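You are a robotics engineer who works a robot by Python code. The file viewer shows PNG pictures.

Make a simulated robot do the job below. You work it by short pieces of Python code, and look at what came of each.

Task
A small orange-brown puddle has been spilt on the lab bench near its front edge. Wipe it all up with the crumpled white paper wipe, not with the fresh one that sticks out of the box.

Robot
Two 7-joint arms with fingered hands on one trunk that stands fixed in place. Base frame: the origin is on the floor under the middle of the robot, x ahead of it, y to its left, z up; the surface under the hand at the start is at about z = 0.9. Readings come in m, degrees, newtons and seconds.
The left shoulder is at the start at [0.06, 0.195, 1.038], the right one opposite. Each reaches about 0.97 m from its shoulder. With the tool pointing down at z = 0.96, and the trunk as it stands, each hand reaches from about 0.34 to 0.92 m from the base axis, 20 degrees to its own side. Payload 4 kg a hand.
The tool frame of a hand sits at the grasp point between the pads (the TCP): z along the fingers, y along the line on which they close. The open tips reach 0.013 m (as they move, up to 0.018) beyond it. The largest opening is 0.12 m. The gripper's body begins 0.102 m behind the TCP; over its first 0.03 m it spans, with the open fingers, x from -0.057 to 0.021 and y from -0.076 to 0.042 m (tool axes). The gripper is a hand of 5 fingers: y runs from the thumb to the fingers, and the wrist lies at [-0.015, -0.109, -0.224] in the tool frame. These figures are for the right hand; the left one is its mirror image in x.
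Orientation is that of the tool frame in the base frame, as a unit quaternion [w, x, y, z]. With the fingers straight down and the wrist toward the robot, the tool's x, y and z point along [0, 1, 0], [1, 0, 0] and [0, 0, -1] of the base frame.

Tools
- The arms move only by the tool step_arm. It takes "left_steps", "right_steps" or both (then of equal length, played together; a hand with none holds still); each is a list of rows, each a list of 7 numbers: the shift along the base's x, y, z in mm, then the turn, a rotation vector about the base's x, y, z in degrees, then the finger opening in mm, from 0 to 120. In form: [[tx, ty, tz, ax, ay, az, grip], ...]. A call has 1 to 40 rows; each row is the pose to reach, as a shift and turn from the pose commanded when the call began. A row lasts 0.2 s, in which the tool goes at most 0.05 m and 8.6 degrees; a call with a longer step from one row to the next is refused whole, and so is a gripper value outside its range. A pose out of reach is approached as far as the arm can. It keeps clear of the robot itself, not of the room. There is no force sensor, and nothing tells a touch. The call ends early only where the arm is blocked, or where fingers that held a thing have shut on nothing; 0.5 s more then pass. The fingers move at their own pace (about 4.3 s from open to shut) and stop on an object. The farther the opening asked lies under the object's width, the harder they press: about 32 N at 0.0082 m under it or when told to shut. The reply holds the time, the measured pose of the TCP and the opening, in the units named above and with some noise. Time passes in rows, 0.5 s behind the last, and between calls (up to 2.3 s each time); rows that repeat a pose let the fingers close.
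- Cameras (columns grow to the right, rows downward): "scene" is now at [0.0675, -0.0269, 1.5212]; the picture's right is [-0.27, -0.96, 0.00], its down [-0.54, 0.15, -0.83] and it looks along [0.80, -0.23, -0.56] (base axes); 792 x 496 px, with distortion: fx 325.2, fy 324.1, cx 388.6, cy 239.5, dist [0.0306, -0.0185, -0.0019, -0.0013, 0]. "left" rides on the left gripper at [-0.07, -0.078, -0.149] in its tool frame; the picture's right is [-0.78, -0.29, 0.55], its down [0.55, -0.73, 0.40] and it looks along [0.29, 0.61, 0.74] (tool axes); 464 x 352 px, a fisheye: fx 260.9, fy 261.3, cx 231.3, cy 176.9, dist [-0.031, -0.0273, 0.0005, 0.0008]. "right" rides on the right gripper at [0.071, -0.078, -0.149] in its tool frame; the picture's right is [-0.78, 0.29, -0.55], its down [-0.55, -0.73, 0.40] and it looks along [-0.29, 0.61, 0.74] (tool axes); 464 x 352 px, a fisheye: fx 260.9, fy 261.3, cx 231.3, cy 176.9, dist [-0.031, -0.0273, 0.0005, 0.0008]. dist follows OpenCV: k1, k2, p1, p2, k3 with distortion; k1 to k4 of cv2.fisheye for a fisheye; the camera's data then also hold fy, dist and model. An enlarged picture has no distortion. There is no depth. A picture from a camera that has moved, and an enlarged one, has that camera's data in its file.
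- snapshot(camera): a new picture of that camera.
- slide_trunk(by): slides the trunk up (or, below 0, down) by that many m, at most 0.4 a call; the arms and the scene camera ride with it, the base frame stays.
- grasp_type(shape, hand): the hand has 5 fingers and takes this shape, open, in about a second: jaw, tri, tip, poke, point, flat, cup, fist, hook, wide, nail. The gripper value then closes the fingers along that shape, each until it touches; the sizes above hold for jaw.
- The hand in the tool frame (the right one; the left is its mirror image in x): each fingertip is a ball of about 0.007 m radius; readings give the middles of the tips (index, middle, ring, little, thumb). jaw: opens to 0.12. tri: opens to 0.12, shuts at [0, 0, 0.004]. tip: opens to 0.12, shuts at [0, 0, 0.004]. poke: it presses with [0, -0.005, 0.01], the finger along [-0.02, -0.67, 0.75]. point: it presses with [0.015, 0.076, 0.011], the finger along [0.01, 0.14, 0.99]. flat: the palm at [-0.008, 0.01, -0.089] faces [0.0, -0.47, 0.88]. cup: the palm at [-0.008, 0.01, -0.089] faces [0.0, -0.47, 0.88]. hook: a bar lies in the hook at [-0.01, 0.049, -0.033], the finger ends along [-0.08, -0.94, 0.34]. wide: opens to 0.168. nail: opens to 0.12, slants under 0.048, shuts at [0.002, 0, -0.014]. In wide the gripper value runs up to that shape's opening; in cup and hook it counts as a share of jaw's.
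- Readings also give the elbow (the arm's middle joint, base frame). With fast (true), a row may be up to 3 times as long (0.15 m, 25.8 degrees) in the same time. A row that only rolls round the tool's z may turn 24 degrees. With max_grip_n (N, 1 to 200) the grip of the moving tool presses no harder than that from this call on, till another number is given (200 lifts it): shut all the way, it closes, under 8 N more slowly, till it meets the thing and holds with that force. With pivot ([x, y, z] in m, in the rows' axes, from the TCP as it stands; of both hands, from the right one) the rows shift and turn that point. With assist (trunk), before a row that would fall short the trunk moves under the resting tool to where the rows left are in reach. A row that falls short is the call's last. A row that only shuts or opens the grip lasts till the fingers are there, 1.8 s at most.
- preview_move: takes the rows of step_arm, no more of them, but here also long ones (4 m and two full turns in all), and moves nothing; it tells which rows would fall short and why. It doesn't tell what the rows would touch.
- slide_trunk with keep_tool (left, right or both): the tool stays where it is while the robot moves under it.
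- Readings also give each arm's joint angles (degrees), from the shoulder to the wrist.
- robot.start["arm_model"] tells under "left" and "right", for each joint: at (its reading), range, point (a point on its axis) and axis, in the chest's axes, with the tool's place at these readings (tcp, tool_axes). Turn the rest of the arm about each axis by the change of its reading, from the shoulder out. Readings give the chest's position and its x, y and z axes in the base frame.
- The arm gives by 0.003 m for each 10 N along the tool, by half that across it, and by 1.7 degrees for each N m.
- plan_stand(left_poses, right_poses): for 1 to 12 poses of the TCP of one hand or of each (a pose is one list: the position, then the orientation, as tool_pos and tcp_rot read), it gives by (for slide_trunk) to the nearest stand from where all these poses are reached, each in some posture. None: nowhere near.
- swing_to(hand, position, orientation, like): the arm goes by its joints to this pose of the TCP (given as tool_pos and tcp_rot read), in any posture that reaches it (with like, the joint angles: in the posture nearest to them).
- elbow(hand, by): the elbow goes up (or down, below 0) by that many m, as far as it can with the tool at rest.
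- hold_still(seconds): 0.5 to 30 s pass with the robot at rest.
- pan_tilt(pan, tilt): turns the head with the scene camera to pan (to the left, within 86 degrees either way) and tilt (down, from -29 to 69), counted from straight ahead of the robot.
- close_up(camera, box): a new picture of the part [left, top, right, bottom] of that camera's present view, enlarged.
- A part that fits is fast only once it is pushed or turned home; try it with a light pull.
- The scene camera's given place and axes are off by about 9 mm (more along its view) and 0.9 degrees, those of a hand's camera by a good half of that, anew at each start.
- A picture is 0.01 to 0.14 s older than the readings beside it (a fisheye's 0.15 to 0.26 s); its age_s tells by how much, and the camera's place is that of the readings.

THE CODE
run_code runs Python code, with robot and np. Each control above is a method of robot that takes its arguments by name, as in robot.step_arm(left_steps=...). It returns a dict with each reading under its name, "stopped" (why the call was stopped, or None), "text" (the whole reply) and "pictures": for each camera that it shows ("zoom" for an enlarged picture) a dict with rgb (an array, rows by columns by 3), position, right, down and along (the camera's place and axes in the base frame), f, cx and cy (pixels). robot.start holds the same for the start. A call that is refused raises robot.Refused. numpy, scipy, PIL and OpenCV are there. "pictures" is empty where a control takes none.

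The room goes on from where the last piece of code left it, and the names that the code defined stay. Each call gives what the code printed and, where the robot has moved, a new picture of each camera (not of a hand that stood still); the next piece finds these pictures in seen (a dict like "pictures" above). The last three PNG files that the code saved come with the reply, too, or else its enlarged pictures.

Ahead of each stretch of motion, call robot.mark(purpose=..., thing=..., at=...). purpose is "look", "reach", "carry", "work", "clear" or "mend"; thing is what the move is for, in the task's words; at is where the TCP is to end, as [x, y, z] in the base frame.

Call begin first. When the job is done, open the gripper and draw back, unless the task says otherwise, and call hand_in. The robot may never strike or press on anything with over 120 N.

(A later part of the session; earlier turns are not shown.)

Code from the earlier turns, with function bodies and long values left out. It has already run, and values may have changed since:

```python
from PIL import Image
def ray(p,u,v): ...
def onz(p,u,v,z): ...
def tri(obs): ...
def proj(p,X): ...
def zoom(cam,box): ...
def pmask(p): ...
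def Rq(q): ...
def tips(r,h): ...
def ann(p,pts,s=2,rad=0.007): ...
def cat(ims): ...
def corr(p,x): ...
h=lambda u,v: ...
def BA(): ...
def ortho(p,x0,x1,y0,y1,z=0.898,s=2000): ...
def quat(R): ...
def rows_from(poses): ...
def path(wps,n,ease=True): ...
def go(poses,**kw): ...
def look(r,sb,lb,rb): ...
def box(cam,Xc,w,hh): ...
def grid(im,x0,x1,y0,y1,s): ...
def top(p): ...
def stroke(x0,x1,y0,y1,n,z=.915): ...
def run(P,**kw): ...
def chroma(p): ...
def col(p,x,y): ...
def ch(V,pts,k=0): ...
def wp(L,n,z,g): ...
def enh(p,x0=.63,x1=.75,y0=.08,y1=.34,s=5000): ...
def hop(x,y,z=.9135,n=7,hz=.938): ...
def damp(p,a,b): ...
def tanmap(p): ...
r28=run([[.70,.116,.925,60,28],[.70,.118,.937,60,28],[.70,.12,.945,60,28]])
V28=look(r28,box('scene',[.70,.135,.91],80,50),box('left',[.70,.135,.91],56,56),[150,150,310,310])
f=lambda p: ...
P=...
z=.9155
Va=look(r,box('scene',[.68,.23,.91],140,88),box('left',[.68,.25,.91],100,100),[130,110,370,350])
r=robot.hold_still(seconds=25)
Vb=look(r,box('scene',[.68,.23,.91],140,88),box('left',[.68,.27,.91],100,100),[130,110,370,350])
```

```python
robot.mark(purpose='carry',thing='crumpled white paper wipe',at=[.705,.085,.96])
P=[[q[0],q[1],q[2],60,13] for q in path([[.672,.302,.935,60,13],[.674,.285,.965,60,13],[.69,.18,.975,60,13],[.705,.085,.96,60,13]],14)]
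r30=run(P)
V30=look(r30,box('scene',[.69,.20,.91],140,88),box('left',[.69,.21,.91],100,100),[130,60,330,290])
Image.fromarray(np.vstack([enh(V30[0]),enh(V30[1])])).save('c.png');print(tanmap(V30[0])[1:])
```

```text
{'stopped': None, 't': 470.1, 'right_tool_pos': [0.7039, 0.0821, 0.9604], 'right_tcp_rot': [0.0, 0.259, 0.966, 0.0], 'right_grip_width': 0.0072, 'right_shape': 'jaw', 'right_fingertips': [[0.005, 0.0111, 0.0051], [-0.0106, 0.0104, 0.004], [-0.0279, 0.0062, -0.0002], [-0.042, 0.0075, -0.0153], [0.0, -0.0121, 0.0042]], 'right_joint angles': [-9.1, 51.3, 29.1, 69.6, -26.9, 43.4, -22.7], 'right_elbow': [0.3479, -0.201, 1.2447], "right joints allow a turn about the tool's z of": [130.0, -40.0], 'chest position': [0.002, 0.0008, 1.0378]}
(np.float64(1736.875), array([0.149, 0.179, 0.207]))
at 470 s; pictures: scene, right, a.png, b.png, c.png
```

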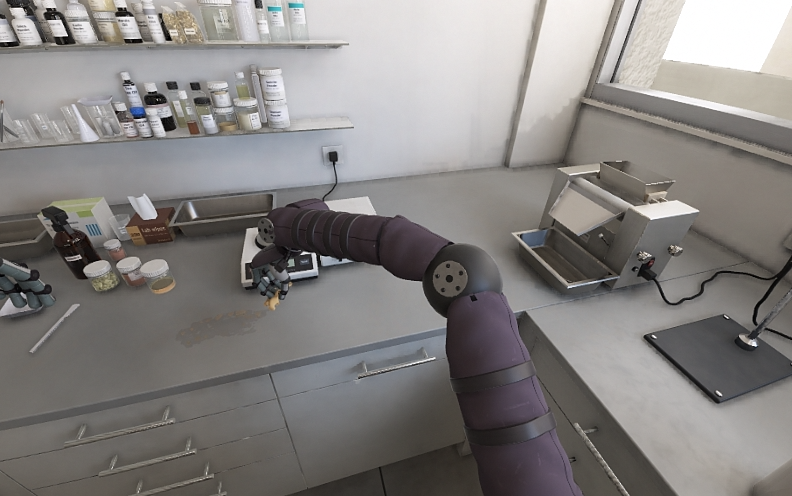

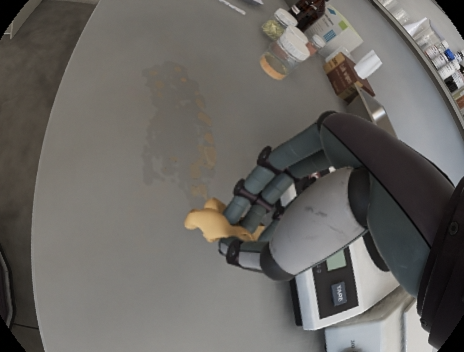

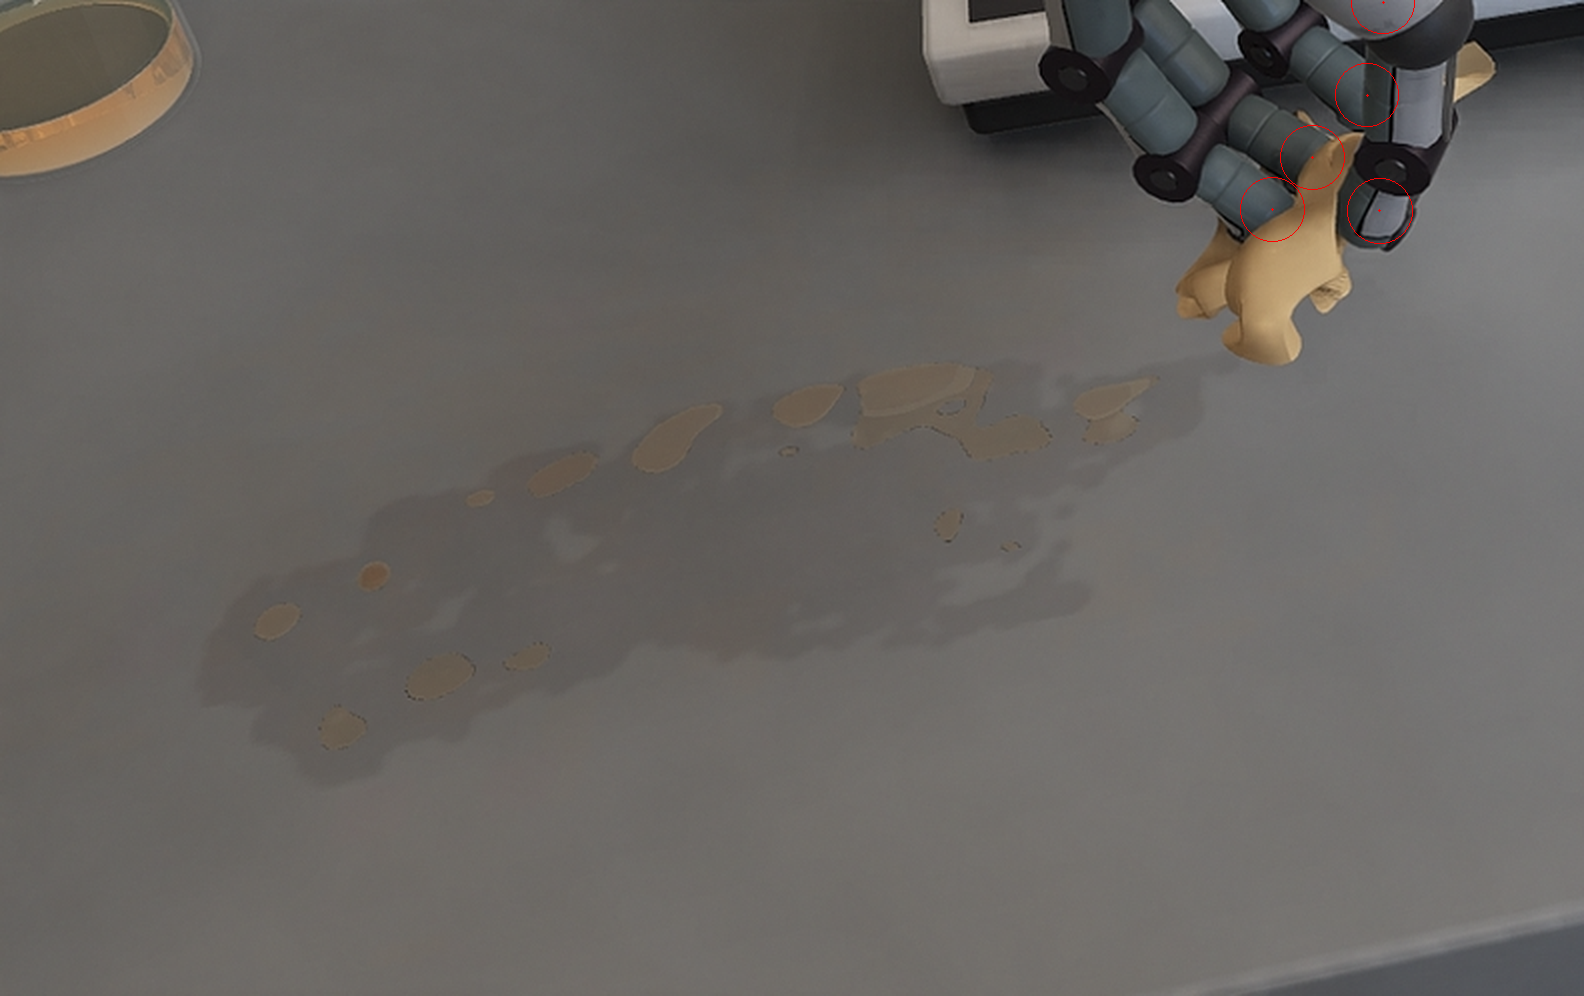

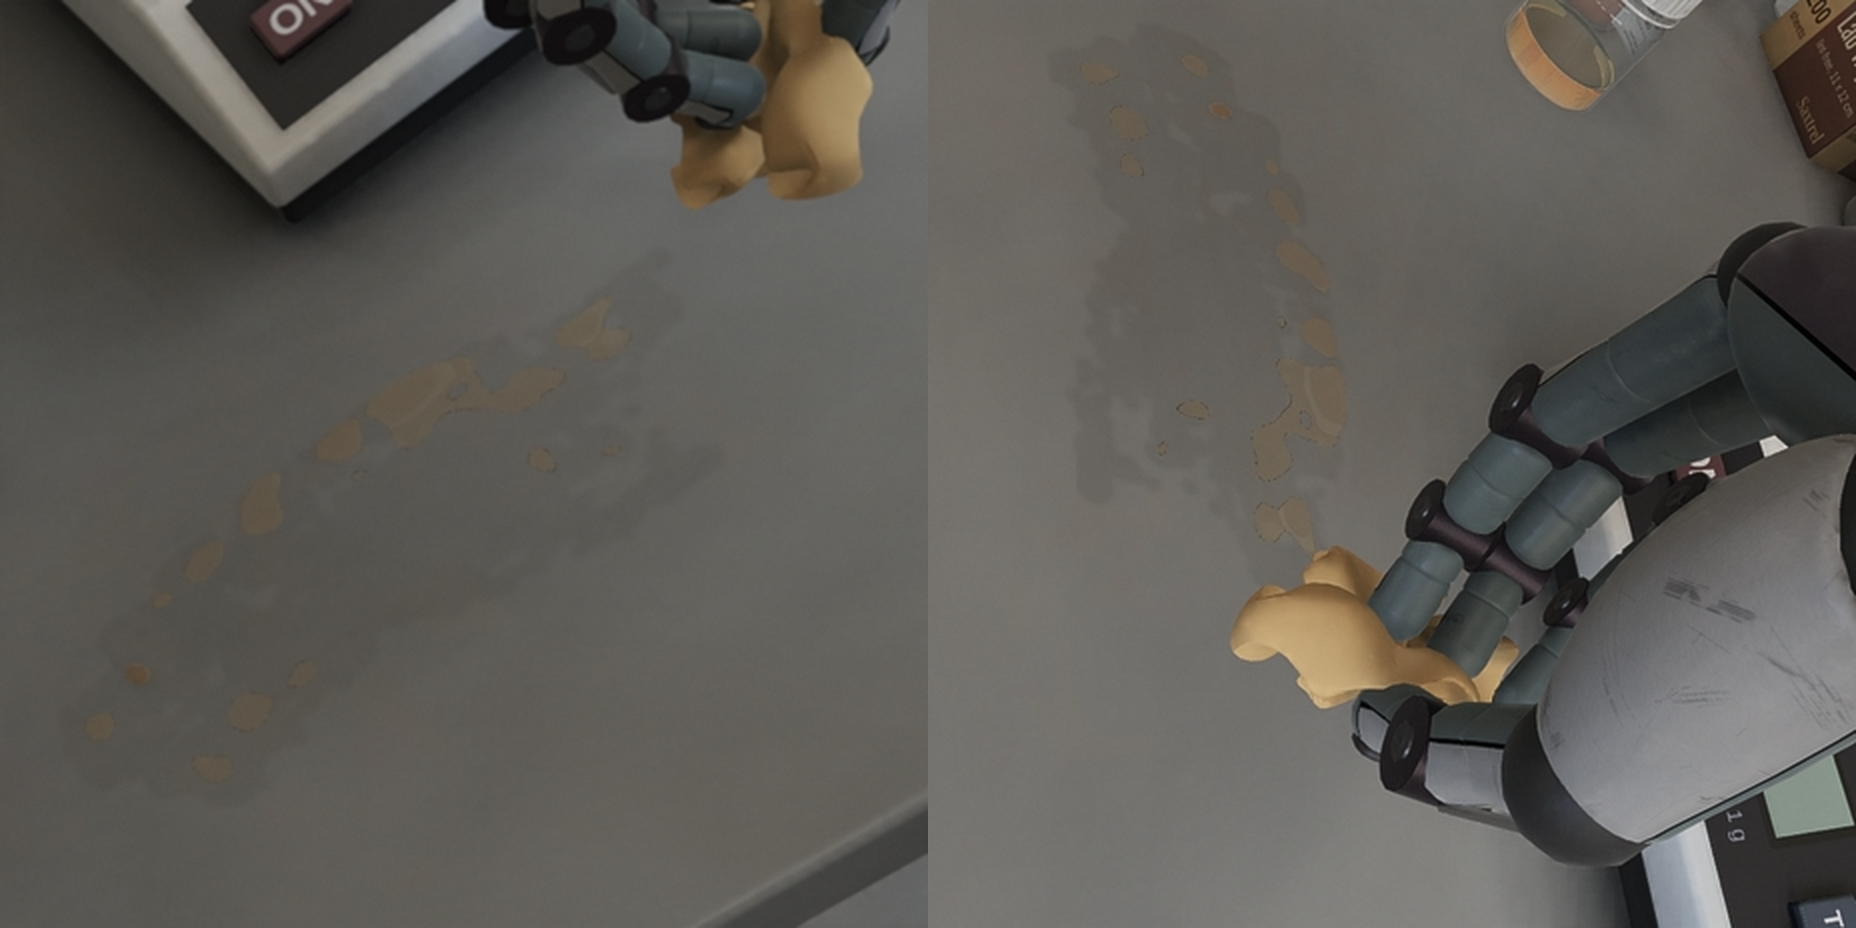

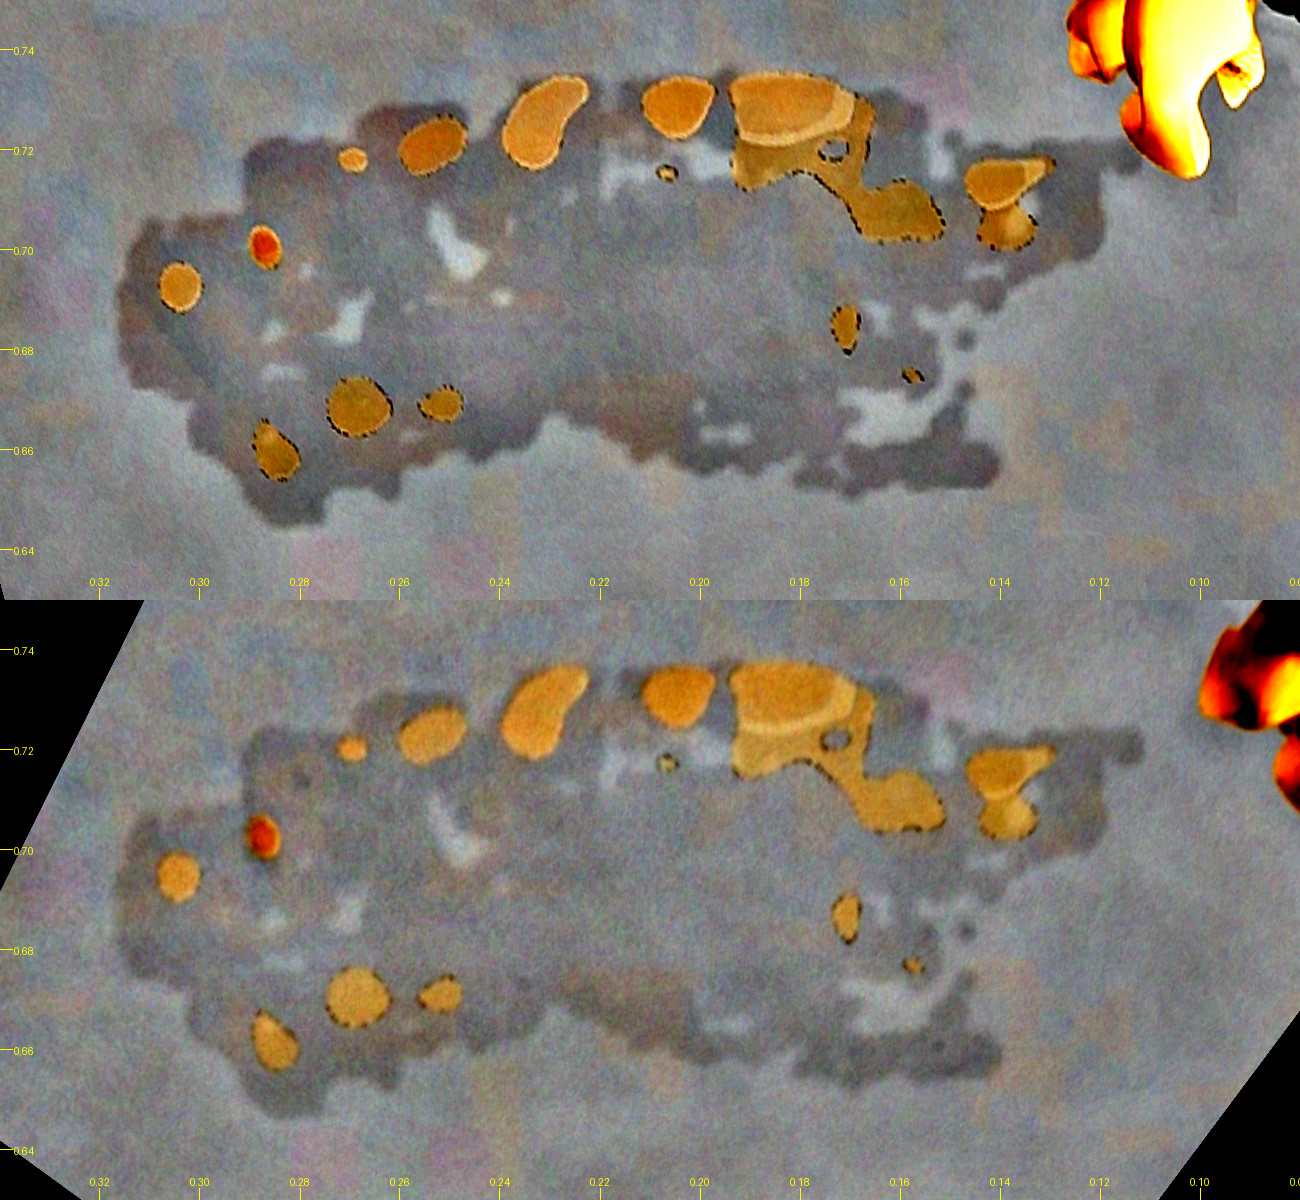

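```python
def pp(L,n,ease=False): return [[*q[:4],13] for q in path([[*l,13] for l in L],n,ease)]
z=.916
print(robot.preview_move(right_steps=rows_from([[.703,.118,z,80,13],[.712,.2,z,80,13],[.708,.245,z,72,13],[.695,.275,z,62,13],[.68,.287,z,60,13]]))['text'])
robot.mark(purpose='work',thing='orange-brown puddle',at=[.664,.268,z])
r=run(pp([[.704,.108,.94,74],[.703,.118,z,80]],5)+[[.703+.003*s,.118+.04*s,z,80,13] for s in np.arange(1,36)/35])
r=run(pp([[.714,.172,z,80],[.715,.19,z,80]],40))
r=run(pp([[.713,.23,z,74]],40))
r=run(pp([[.708,.25,z,68],[.695,.275,z,62]],40))
r=run(pp([[.68,.288,z,60],[.664,.282,z,60],[.664,.268,.9175,60]],36))
r=robot.hold_still(seconds=25)
robot.mark(purpose='carry',thing='crumpled white paper wipe',at=[.70,-.09,.925])
r31=run(pp([[.664,.268,.935,60],[.667,.25,.965,60],[.68,.16,.975,60],[.69,.06,.972,60]],14,True))
V31=look(r31,box('scene',[.69,.20,.91],140,88),box('left',[.69,.21,.91],100,100),[130,50,330,280])
Image.fromarray(np.vstack([enh(V30[0],x1=.76),enh(V31[0],x1=.76)])).save('c.png');print(tanmap(V31[0])[1:])
```

```text
every row is in reach
right fingertips at the last pose, as now bent (base frame): [[0.679, 0.299, 0.912], [0.693, 0.289, 0.913], [0.705, 0.278, 0.917], [0.719, 0.272, 0.932], [0.672, 0.276, 0.913]]
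{'stopped': None, 't': 478.3, 'right_tool_pos': [0.7038, 0.1561, 0.9179], 'right_tcp_rot': [0.0, 0.086, 0.996, -0.003], 'right_grip_width': 0.0072, 'right_shape': 'jaw', 'right_fingertips': [[0.005, 0.0111, 0.0051], [-0.0106, 0.0104, 0.004], [-0.0279, 0.0062, -0.0002], [-0.042, 0.0075, -0.0153], [0.0, -0.0121, 0.0042]], 'right_joint angles': [-12.3, 68.3, 39.5, 48.8, -28.8, 57.5, -42.8], 'right_elbow': [0.3871, -0.1414, 1.1662], "right joints allow a turn about the tool's z of": [130.0, -10.0], 'chest position': [0.0021, 0.0011, 1.0378]}
{'stopped': None, 't': 486.6, 'right_tool_pos': [0.7141, 0.1878, 0.918], 'right_tcp_rot': [0.0, 0.086, 0.996, -0.003], 'right_grip_width': 0.0072, 'right_shape': 'jaw', 'right_fingertips': [[0.005, 0.0111, 0.0051], [-0.0106, 0.0104, 0.004], [-0.0279, 0.0062, -0.0002], [-0.042, 0.0075, -0.0153], [0.0, -0.0121, 0.0042]], 'right_joint angles': [-18.3, 76.0, 41.8, 33.5, -31.8, 63.6, -44.0], 'right_elbow': [0.3826, -0.0901, 1.1383], "right joints allow a turn about the tool's z of": [120.0, 0.0], 'chest position': [0.0021, 0.0013, 1.0378]}
{'stopped': None, 't': 495.1, 'right_tool_pos': [0.7121, 0.2299, 0.9179], 'right_tcp_rot': [-0.001, 0.139, 0.99, 0.0], 'right_grip_width': 0.0072, 'right_shape': 'jaw', 'right_fingertips': [[0.005, 0.0111, 0.0051], [-0.0106, 0.0104, 0.004], [-0.0279, 0.0062, -0.0002], [-0.042, 0.0075, -0.0153], [0.0, -0.0121, 0.0042]], 'right_joint angles': [-24.5, 80.4, 40.5, 25.4, -34.4, 62.7, -36.9], 'right_elbow': [0.37, -0.0465, 1.128], "right joints allow a turn about the tool's z of": [100.0, 0.0], 'chest position': [0.002, 0.0014, 1.0378]}
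{'stopped': None, 't': 503.5, 'right_tool_pos': [0.6931, 0.2746, 0.9172], 'right_tcp_rot': [-0.003, 0.241, 0.971, -0.001], 'right_grip_width': 0.0072, 'right_shape': 'jaw', 'right_fingertips': [[0.005, 0.0111, 0.0051], [-0.0106, 0.0104, 0.004], [-0.0279, 0.0062, -0.0002], [-0.042, 0.0075, -0.0153], [0.0, -0.0121, 0.0042]], 'right_joint angles': [-28.6, 75.4, 28.2, 38.6, -32.7, 49.7, -16.3], 'right_elbow': [0.3598, -0.0404, 1.1519], "right joints allow a turn about the tool's z of": [70.0, -10.0], 'chest position': [0.0019, 0.0016, 1.0378]}
{'stopped': None, 't': 511.0, 'right_tool_pos': [0.6617, 0.2677, 0.9188], 'right_tcp_rot': [0.001, 0.258, 0.966, 0.0], 'right_grip_width': 0.0072, 'right_shape': 'jaw', 'right_fingertips': [[0.005, 0.0111, 0.0051], [-0.0106, 0.0104, 0.004], [-0.0279, 0.0062, -0.0002], [-0.042, 0.0075, -0.0153], [0.0001, -0.0108, 0.0036]], 'right_joint angles': [-27.9, 65.5, 23.0, 58.6, -32.8, 39.2, -7.2], 'right_elbow': [0.3497, -0.0735, 1.2037], "right joints allow a turn about the tool's z of": [90.0, -30.0], 'chest position': [0.0018, 0.0014, 1.0373]}
{'stopped': None, 't': 539.2, 'right_tool_pos': [0.6897, 0.0591, 0.9739], 'right_tcp_rot': [0.001, 0.258, 0.966, 0.0], 'right_grip_width': 0.0072, 'right_shape': 'jaw', 'right_fingertips': [[0.005, 0.0111, 0.0051], [-0.0106, 0.0104, 0.004], [-0.0279, 0.0062, -0.0002], [-0.042, 0.0075, -0.0153], [0.0001, -0.0108, 0.0036]], 'right_joint angles': [-7.3, 46.4, 28.4, 74.7, -23.5, 42.5, -24.8], 'right_elbow': [0.3319, -0.2199, 1.2591], "right joints allow a turn about the tool's z of": [140.0, -50.0], 'chest position': [0.0019, -0.0002, 1.0378]}
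(np.float64(2039.1875), array([0.146, 0.172, 0.201]))
at 539 s; pictures: scene, right, a.png, b.png, c.png
```

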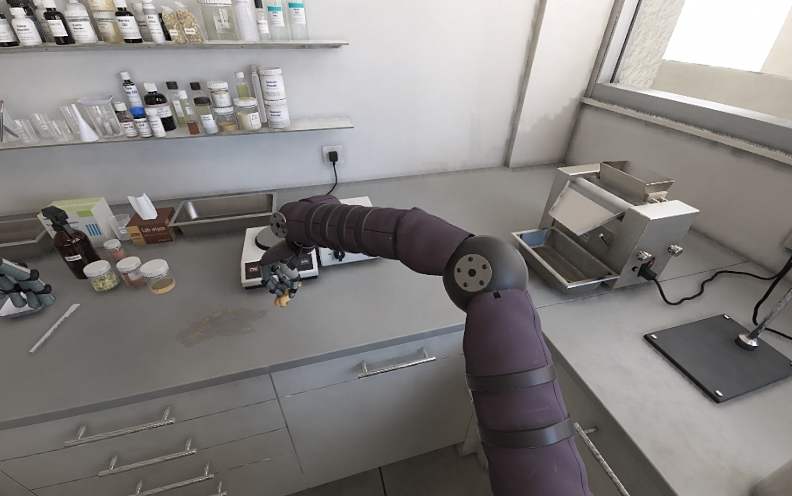

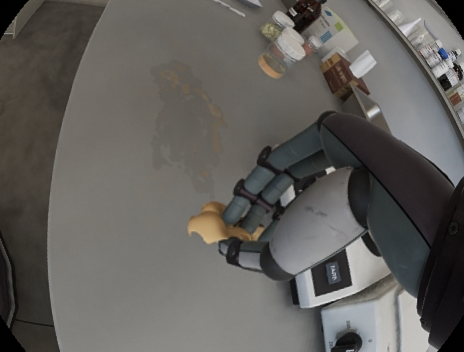

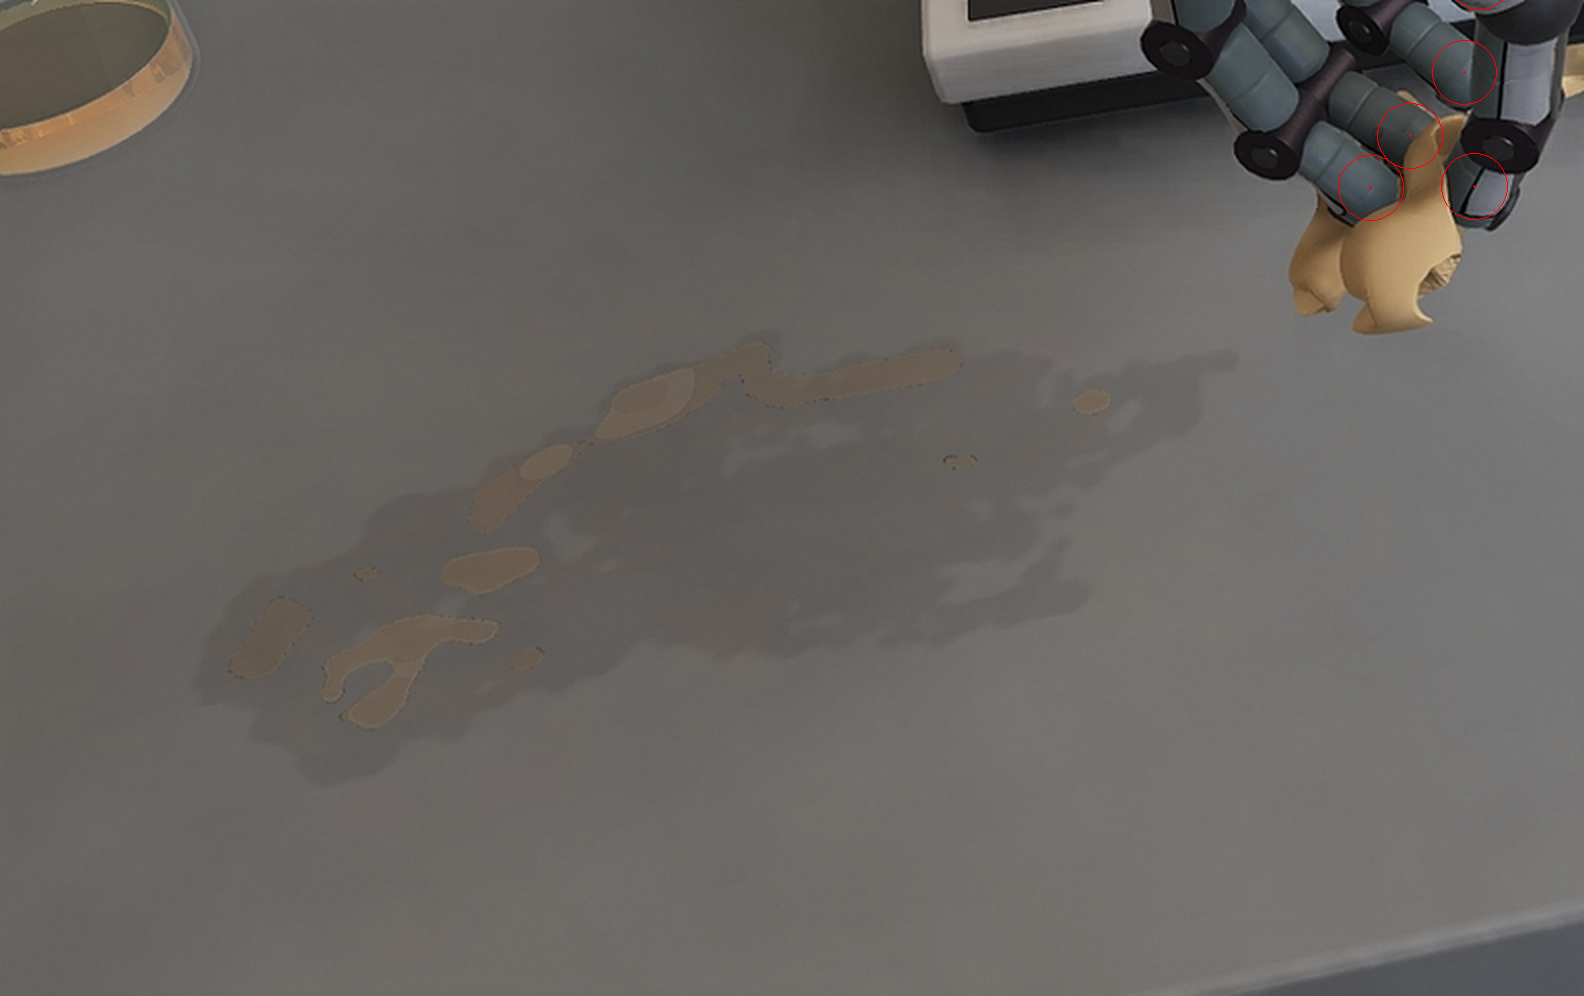

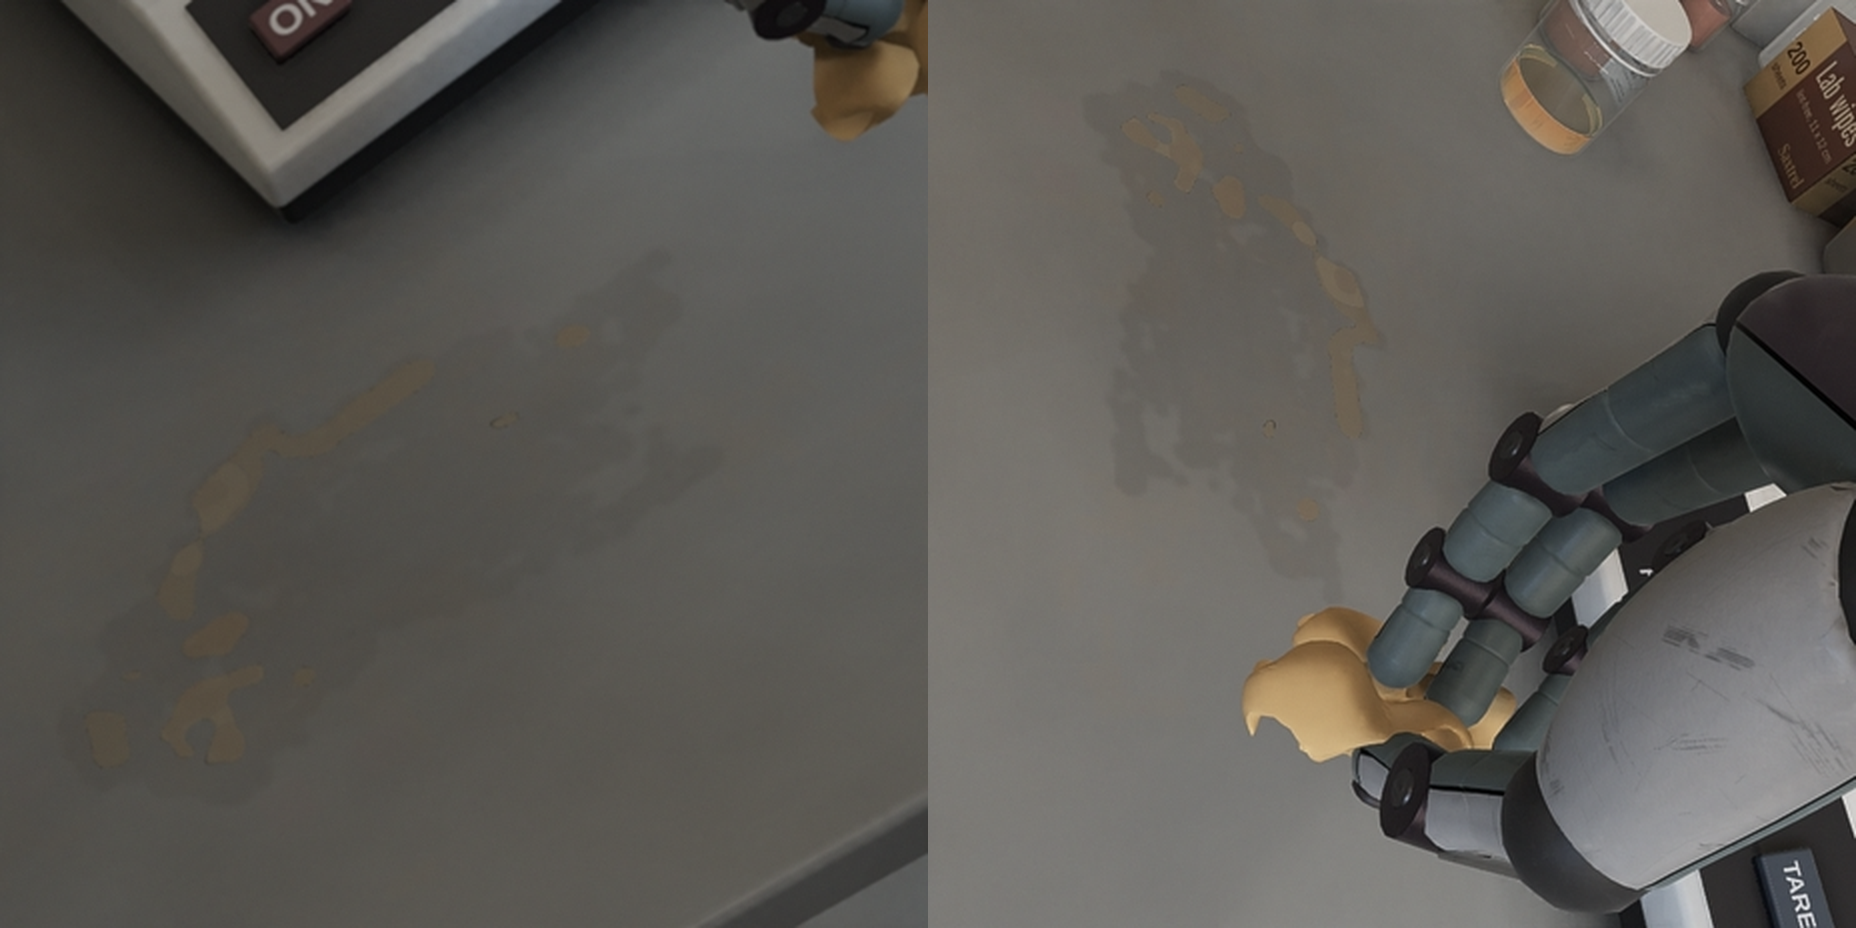

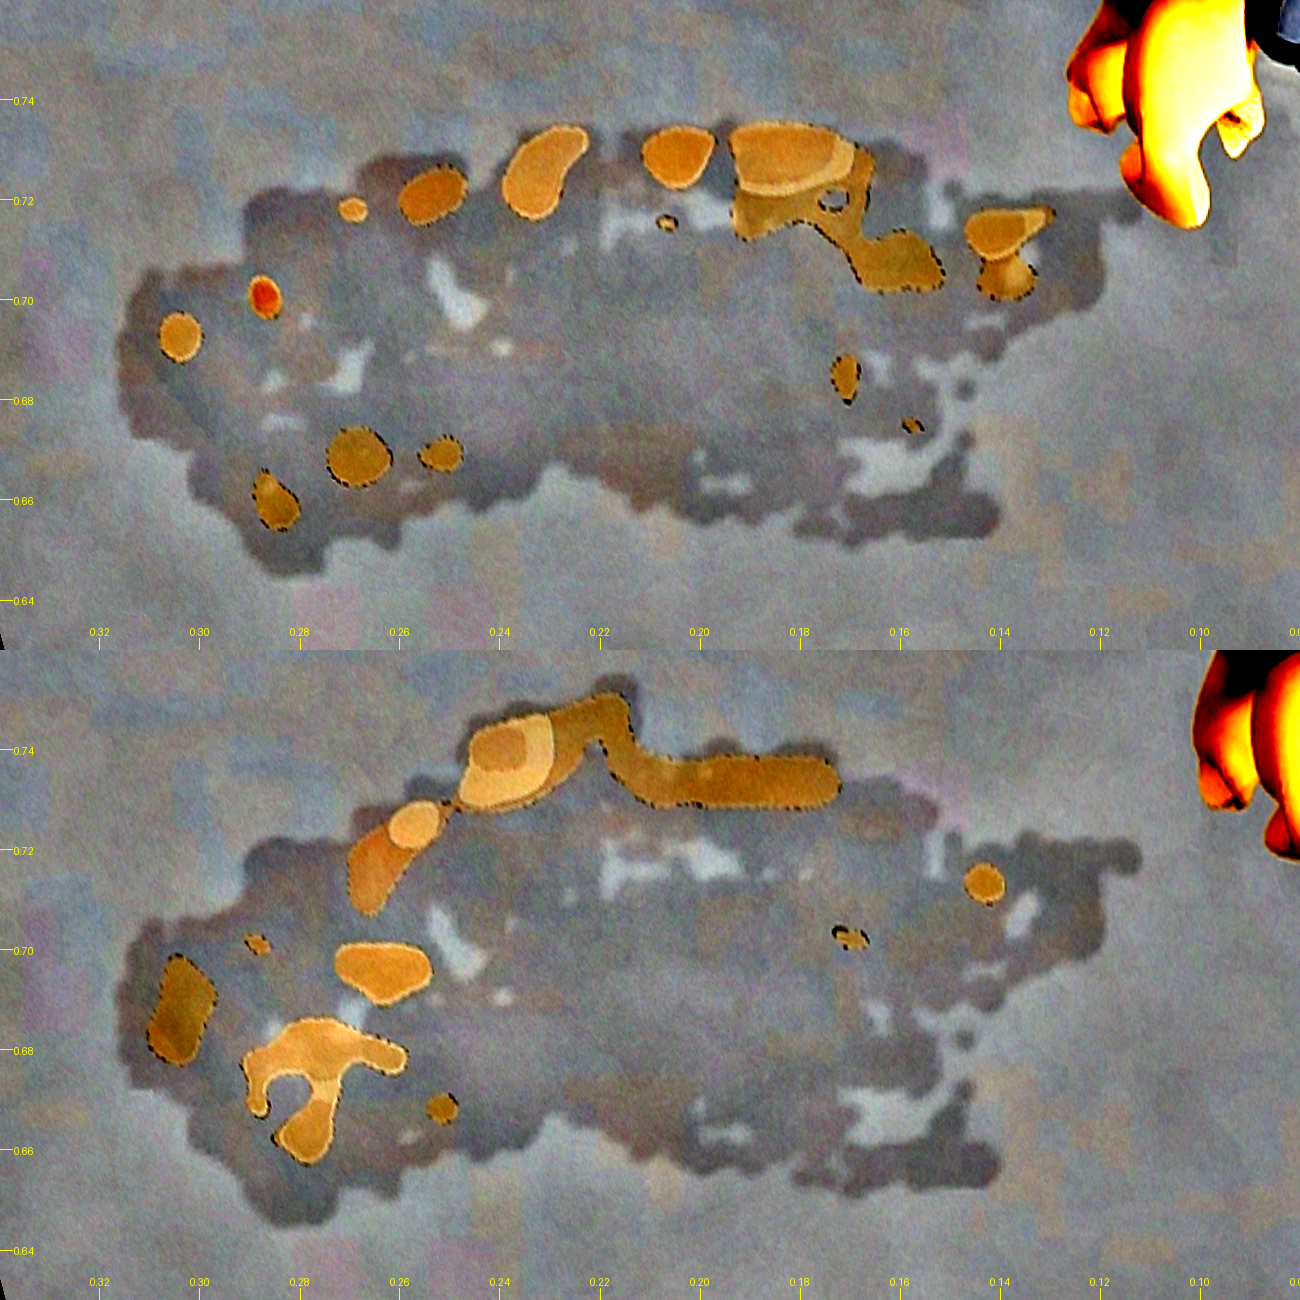

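```python
robot.mark(purpose='work',thing='orange-brown puddle',at=[.672,.272,.927])
P=pp([[.682,.16,.975,60],[.673,.26,.955,60],[.672,.268,.92,60]],12,True)+[[.672,.27,.921,60,25],[.672,.272,.923,60,50],[.672,.272,.923,60,62],[.672,.272,.927,60,62]]
r=run(P)
Va=look(r,box('scene',[.69,.24,.91],110,69),box('left',[.68,.26,.91],80,80),[140,130,340,330])
Image.fromarray(enh(Va[0],x1=.76)).save('c.png')
```

```text
{'stopped': None, 't': 543.2, 'right_tool_pos': [0.6701, 0.2727, 0.9263], 'right_tcp_rot': [0.001, 0.258, 0.966, 0.0], 'right_grip_width': 0.0608, 'right_shape': 'jaw', 'right_fingertips': [[0.0057, 0.0377, 0.005], [-0.0107, 0.0382, 0.0043], [-0.027, 0.0386, 0.0001], [-0.042, 0.0405, -0.0144], [-0.0008, -0.0393, 0.0042]], 'right_joint angles': [-28.3, 67.2, 24.5, 53.9, -33.2, 42.3, -8.3], 'right_elbow': [0.3498, -0.0666, 1.1973], "right joints allow a turn about the tool's z of": [80.0, -20.0], 'chest position': [0.0026, 0.0016, 1.0367]}
at 543 s; pictures: scene, right, a.png, b.png, c.png
```

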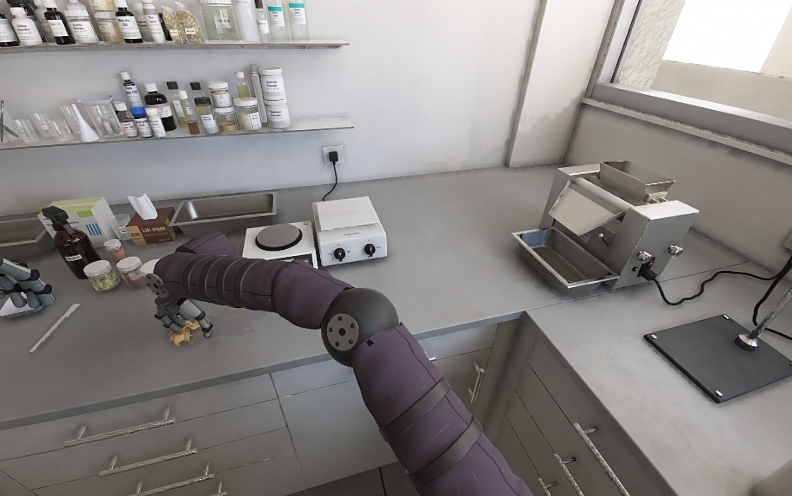

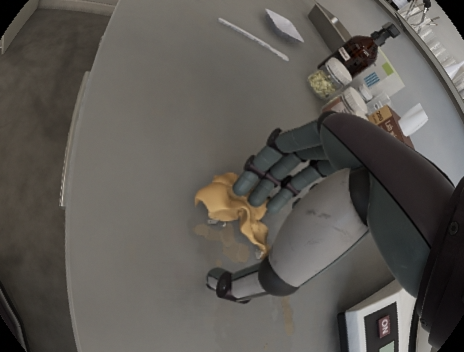

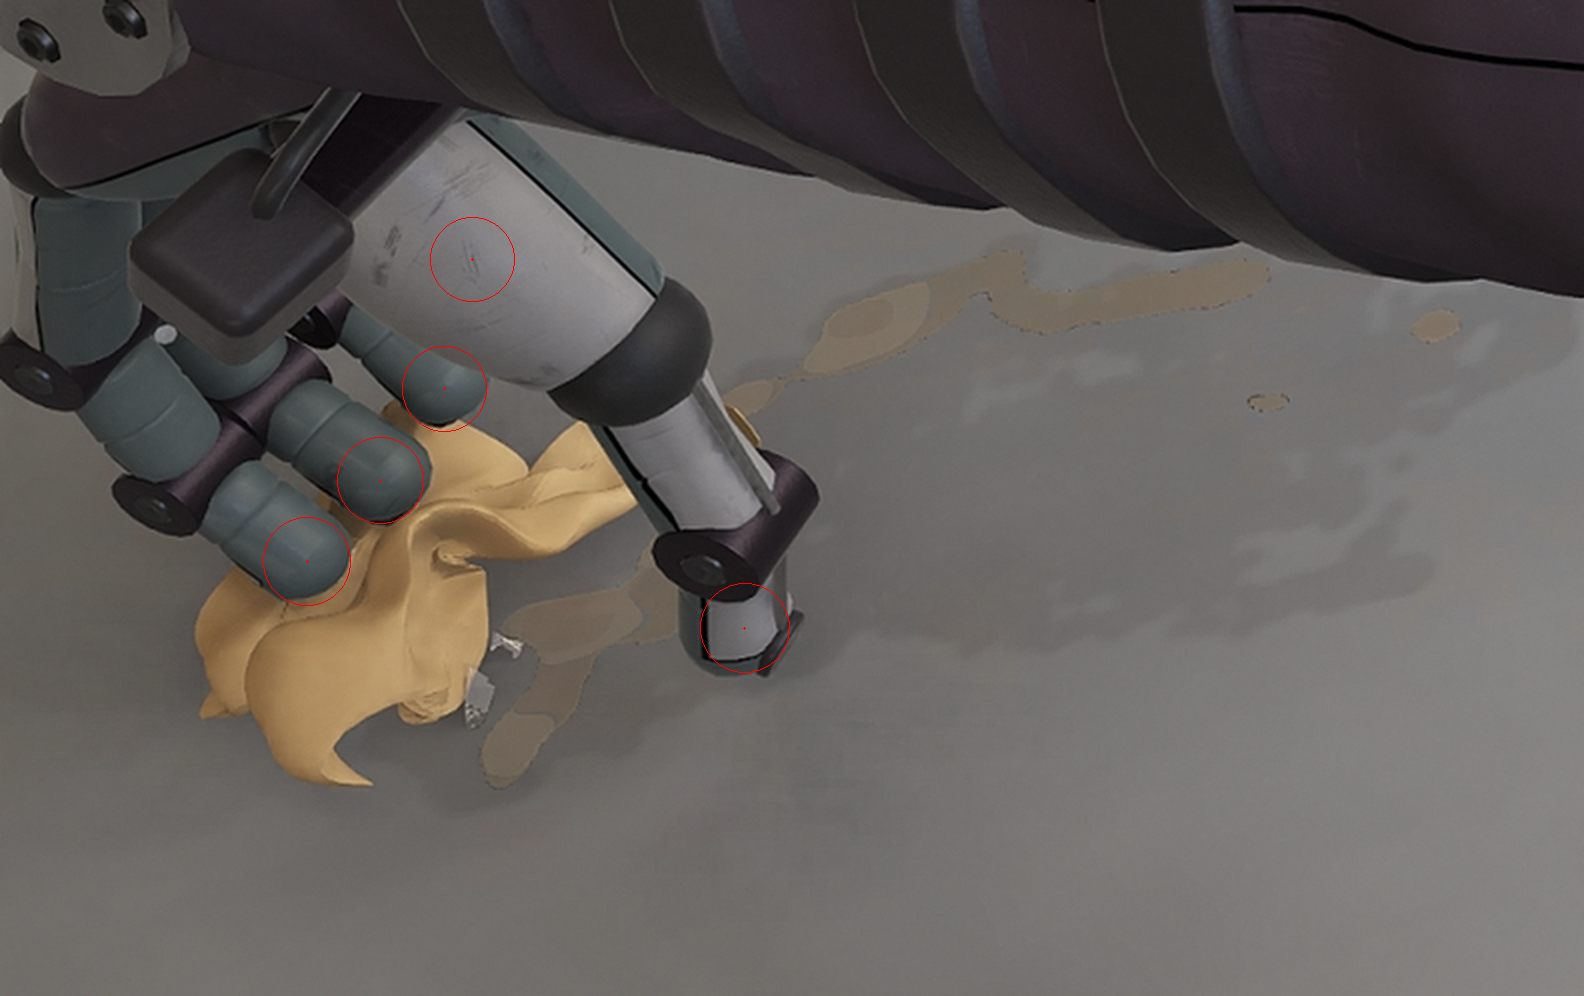

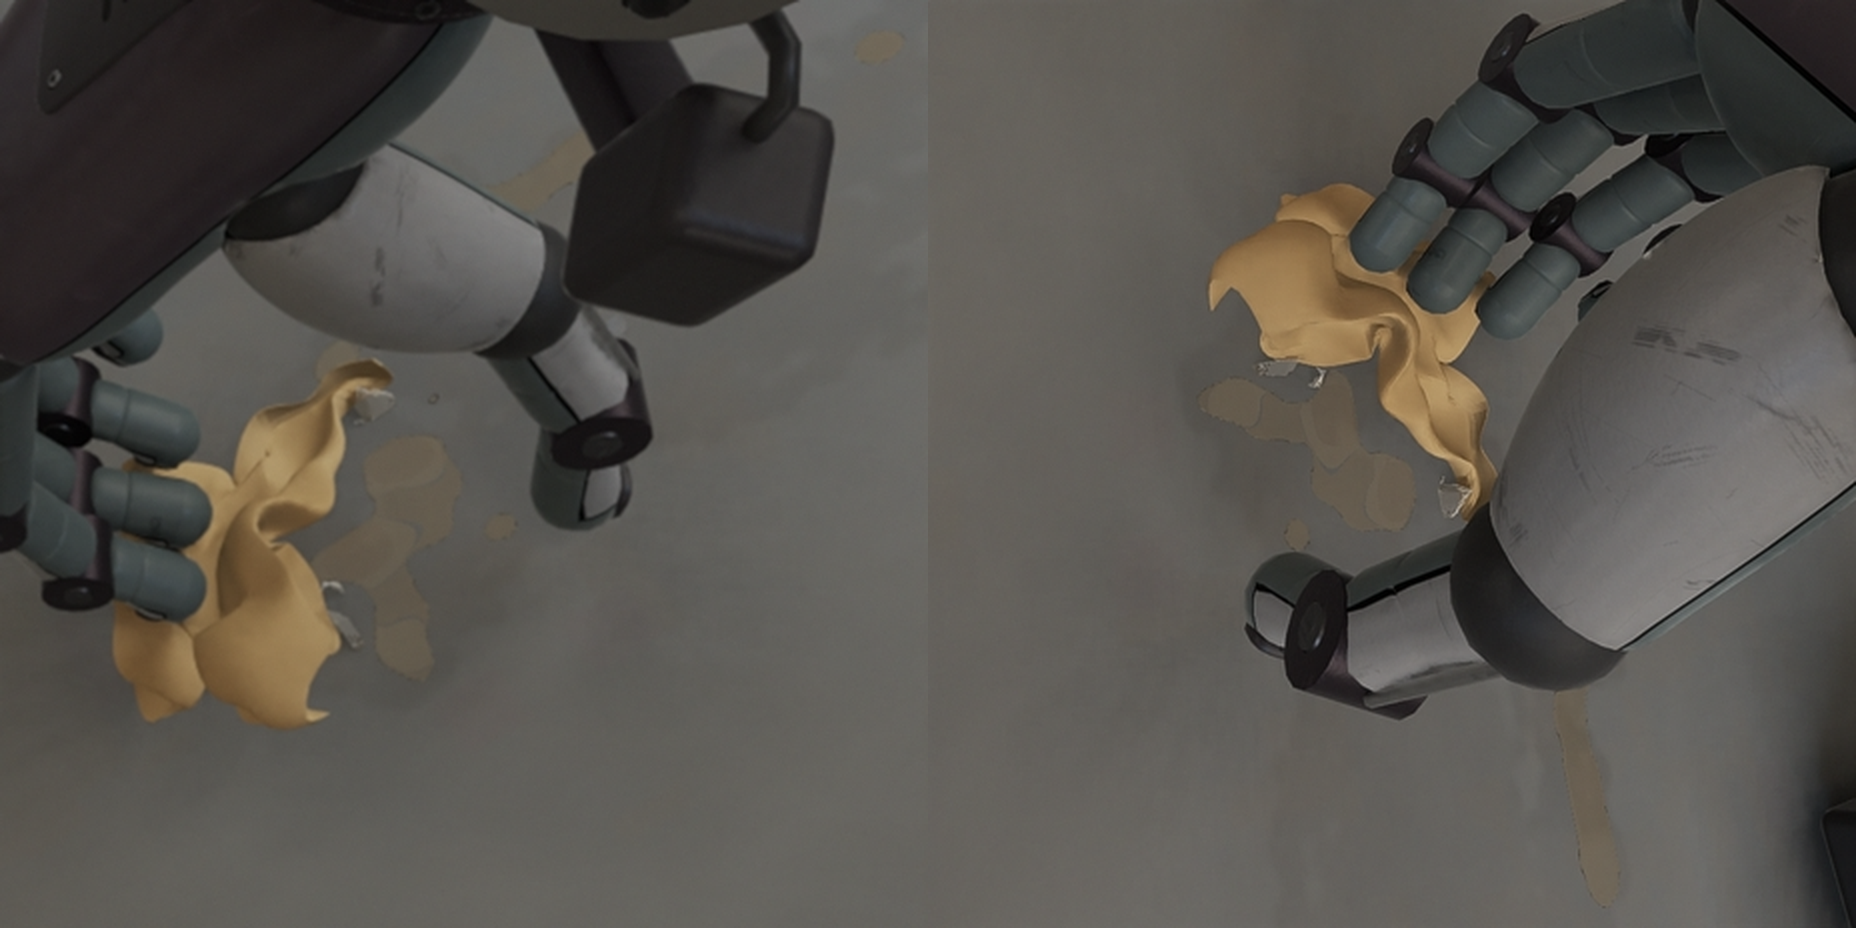

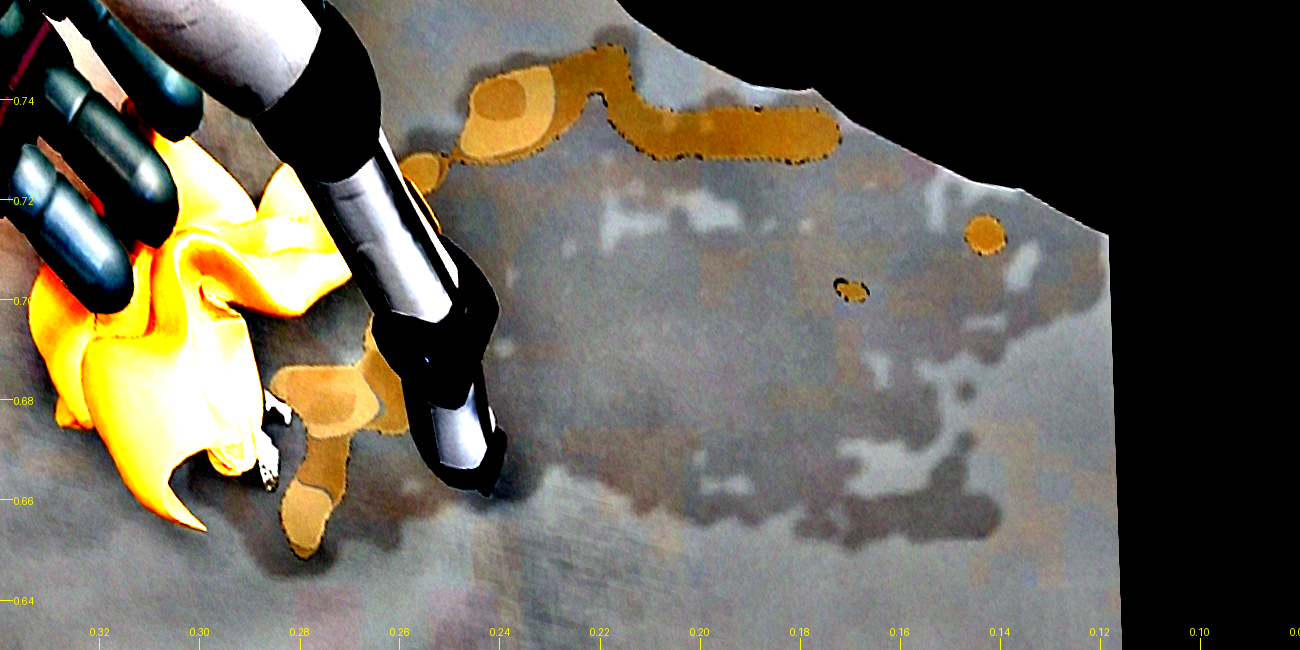

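```python
robot.mark(purpose='work',thing='orange-brown puddle',at=[.665,.246,.923])
r=run([[.672-.007*s,.272-.026*s,.923,60,62] for s in np.arange(1,16)/15])
Va=look(r,box('scene',[.69,.24,.91],110,69),box('left',[.68,.26,.91],80,80),[140,130,340,330])
r=robot.hold_still(seconds=30)
Vb=look(r,box('scene',[.69,.24,.91],110,69),box('left',[.68,.26,.91],80,80),[140,130,340,330])
Image.fromarray(np.vstack([enh(Va[0],x1=.76),enh(Vb[0],x1=.76)])).save('c.png')
```

```text
{'stopped': None, 't': 546.7, 'right_tool_pos': [0.6639, 0.2457, 0.9236], 'right_tcp_rot': [0.001, 0.258, 0.966, 0.0], 'right_grip_width': 0.0608, 'right_shape': 'jaw', 'right_fingertips': [[0.0057, 0.0377, 0.005], [-0.0107, 0.0382, 0.0043], [-0.027, 0.0386, 0.0001], [-0.042, 0.0405, -0.0144], [-0.0008, -0.0393, 0.0042]], 'right_joint angles': [-26.0, 62.4, 22.9, 62.7, -31.9, 38.1, -8.2], 'right_elbow': [0.3476, -0.0921, 1.217], "right joints allow a turn about the tool's z of": [90.0, -30.0], 'chest position': [0.0027, 0.0016, 1.0367]}
at 577 s; pictures: scene, right, a.png, b.png, c.png
```

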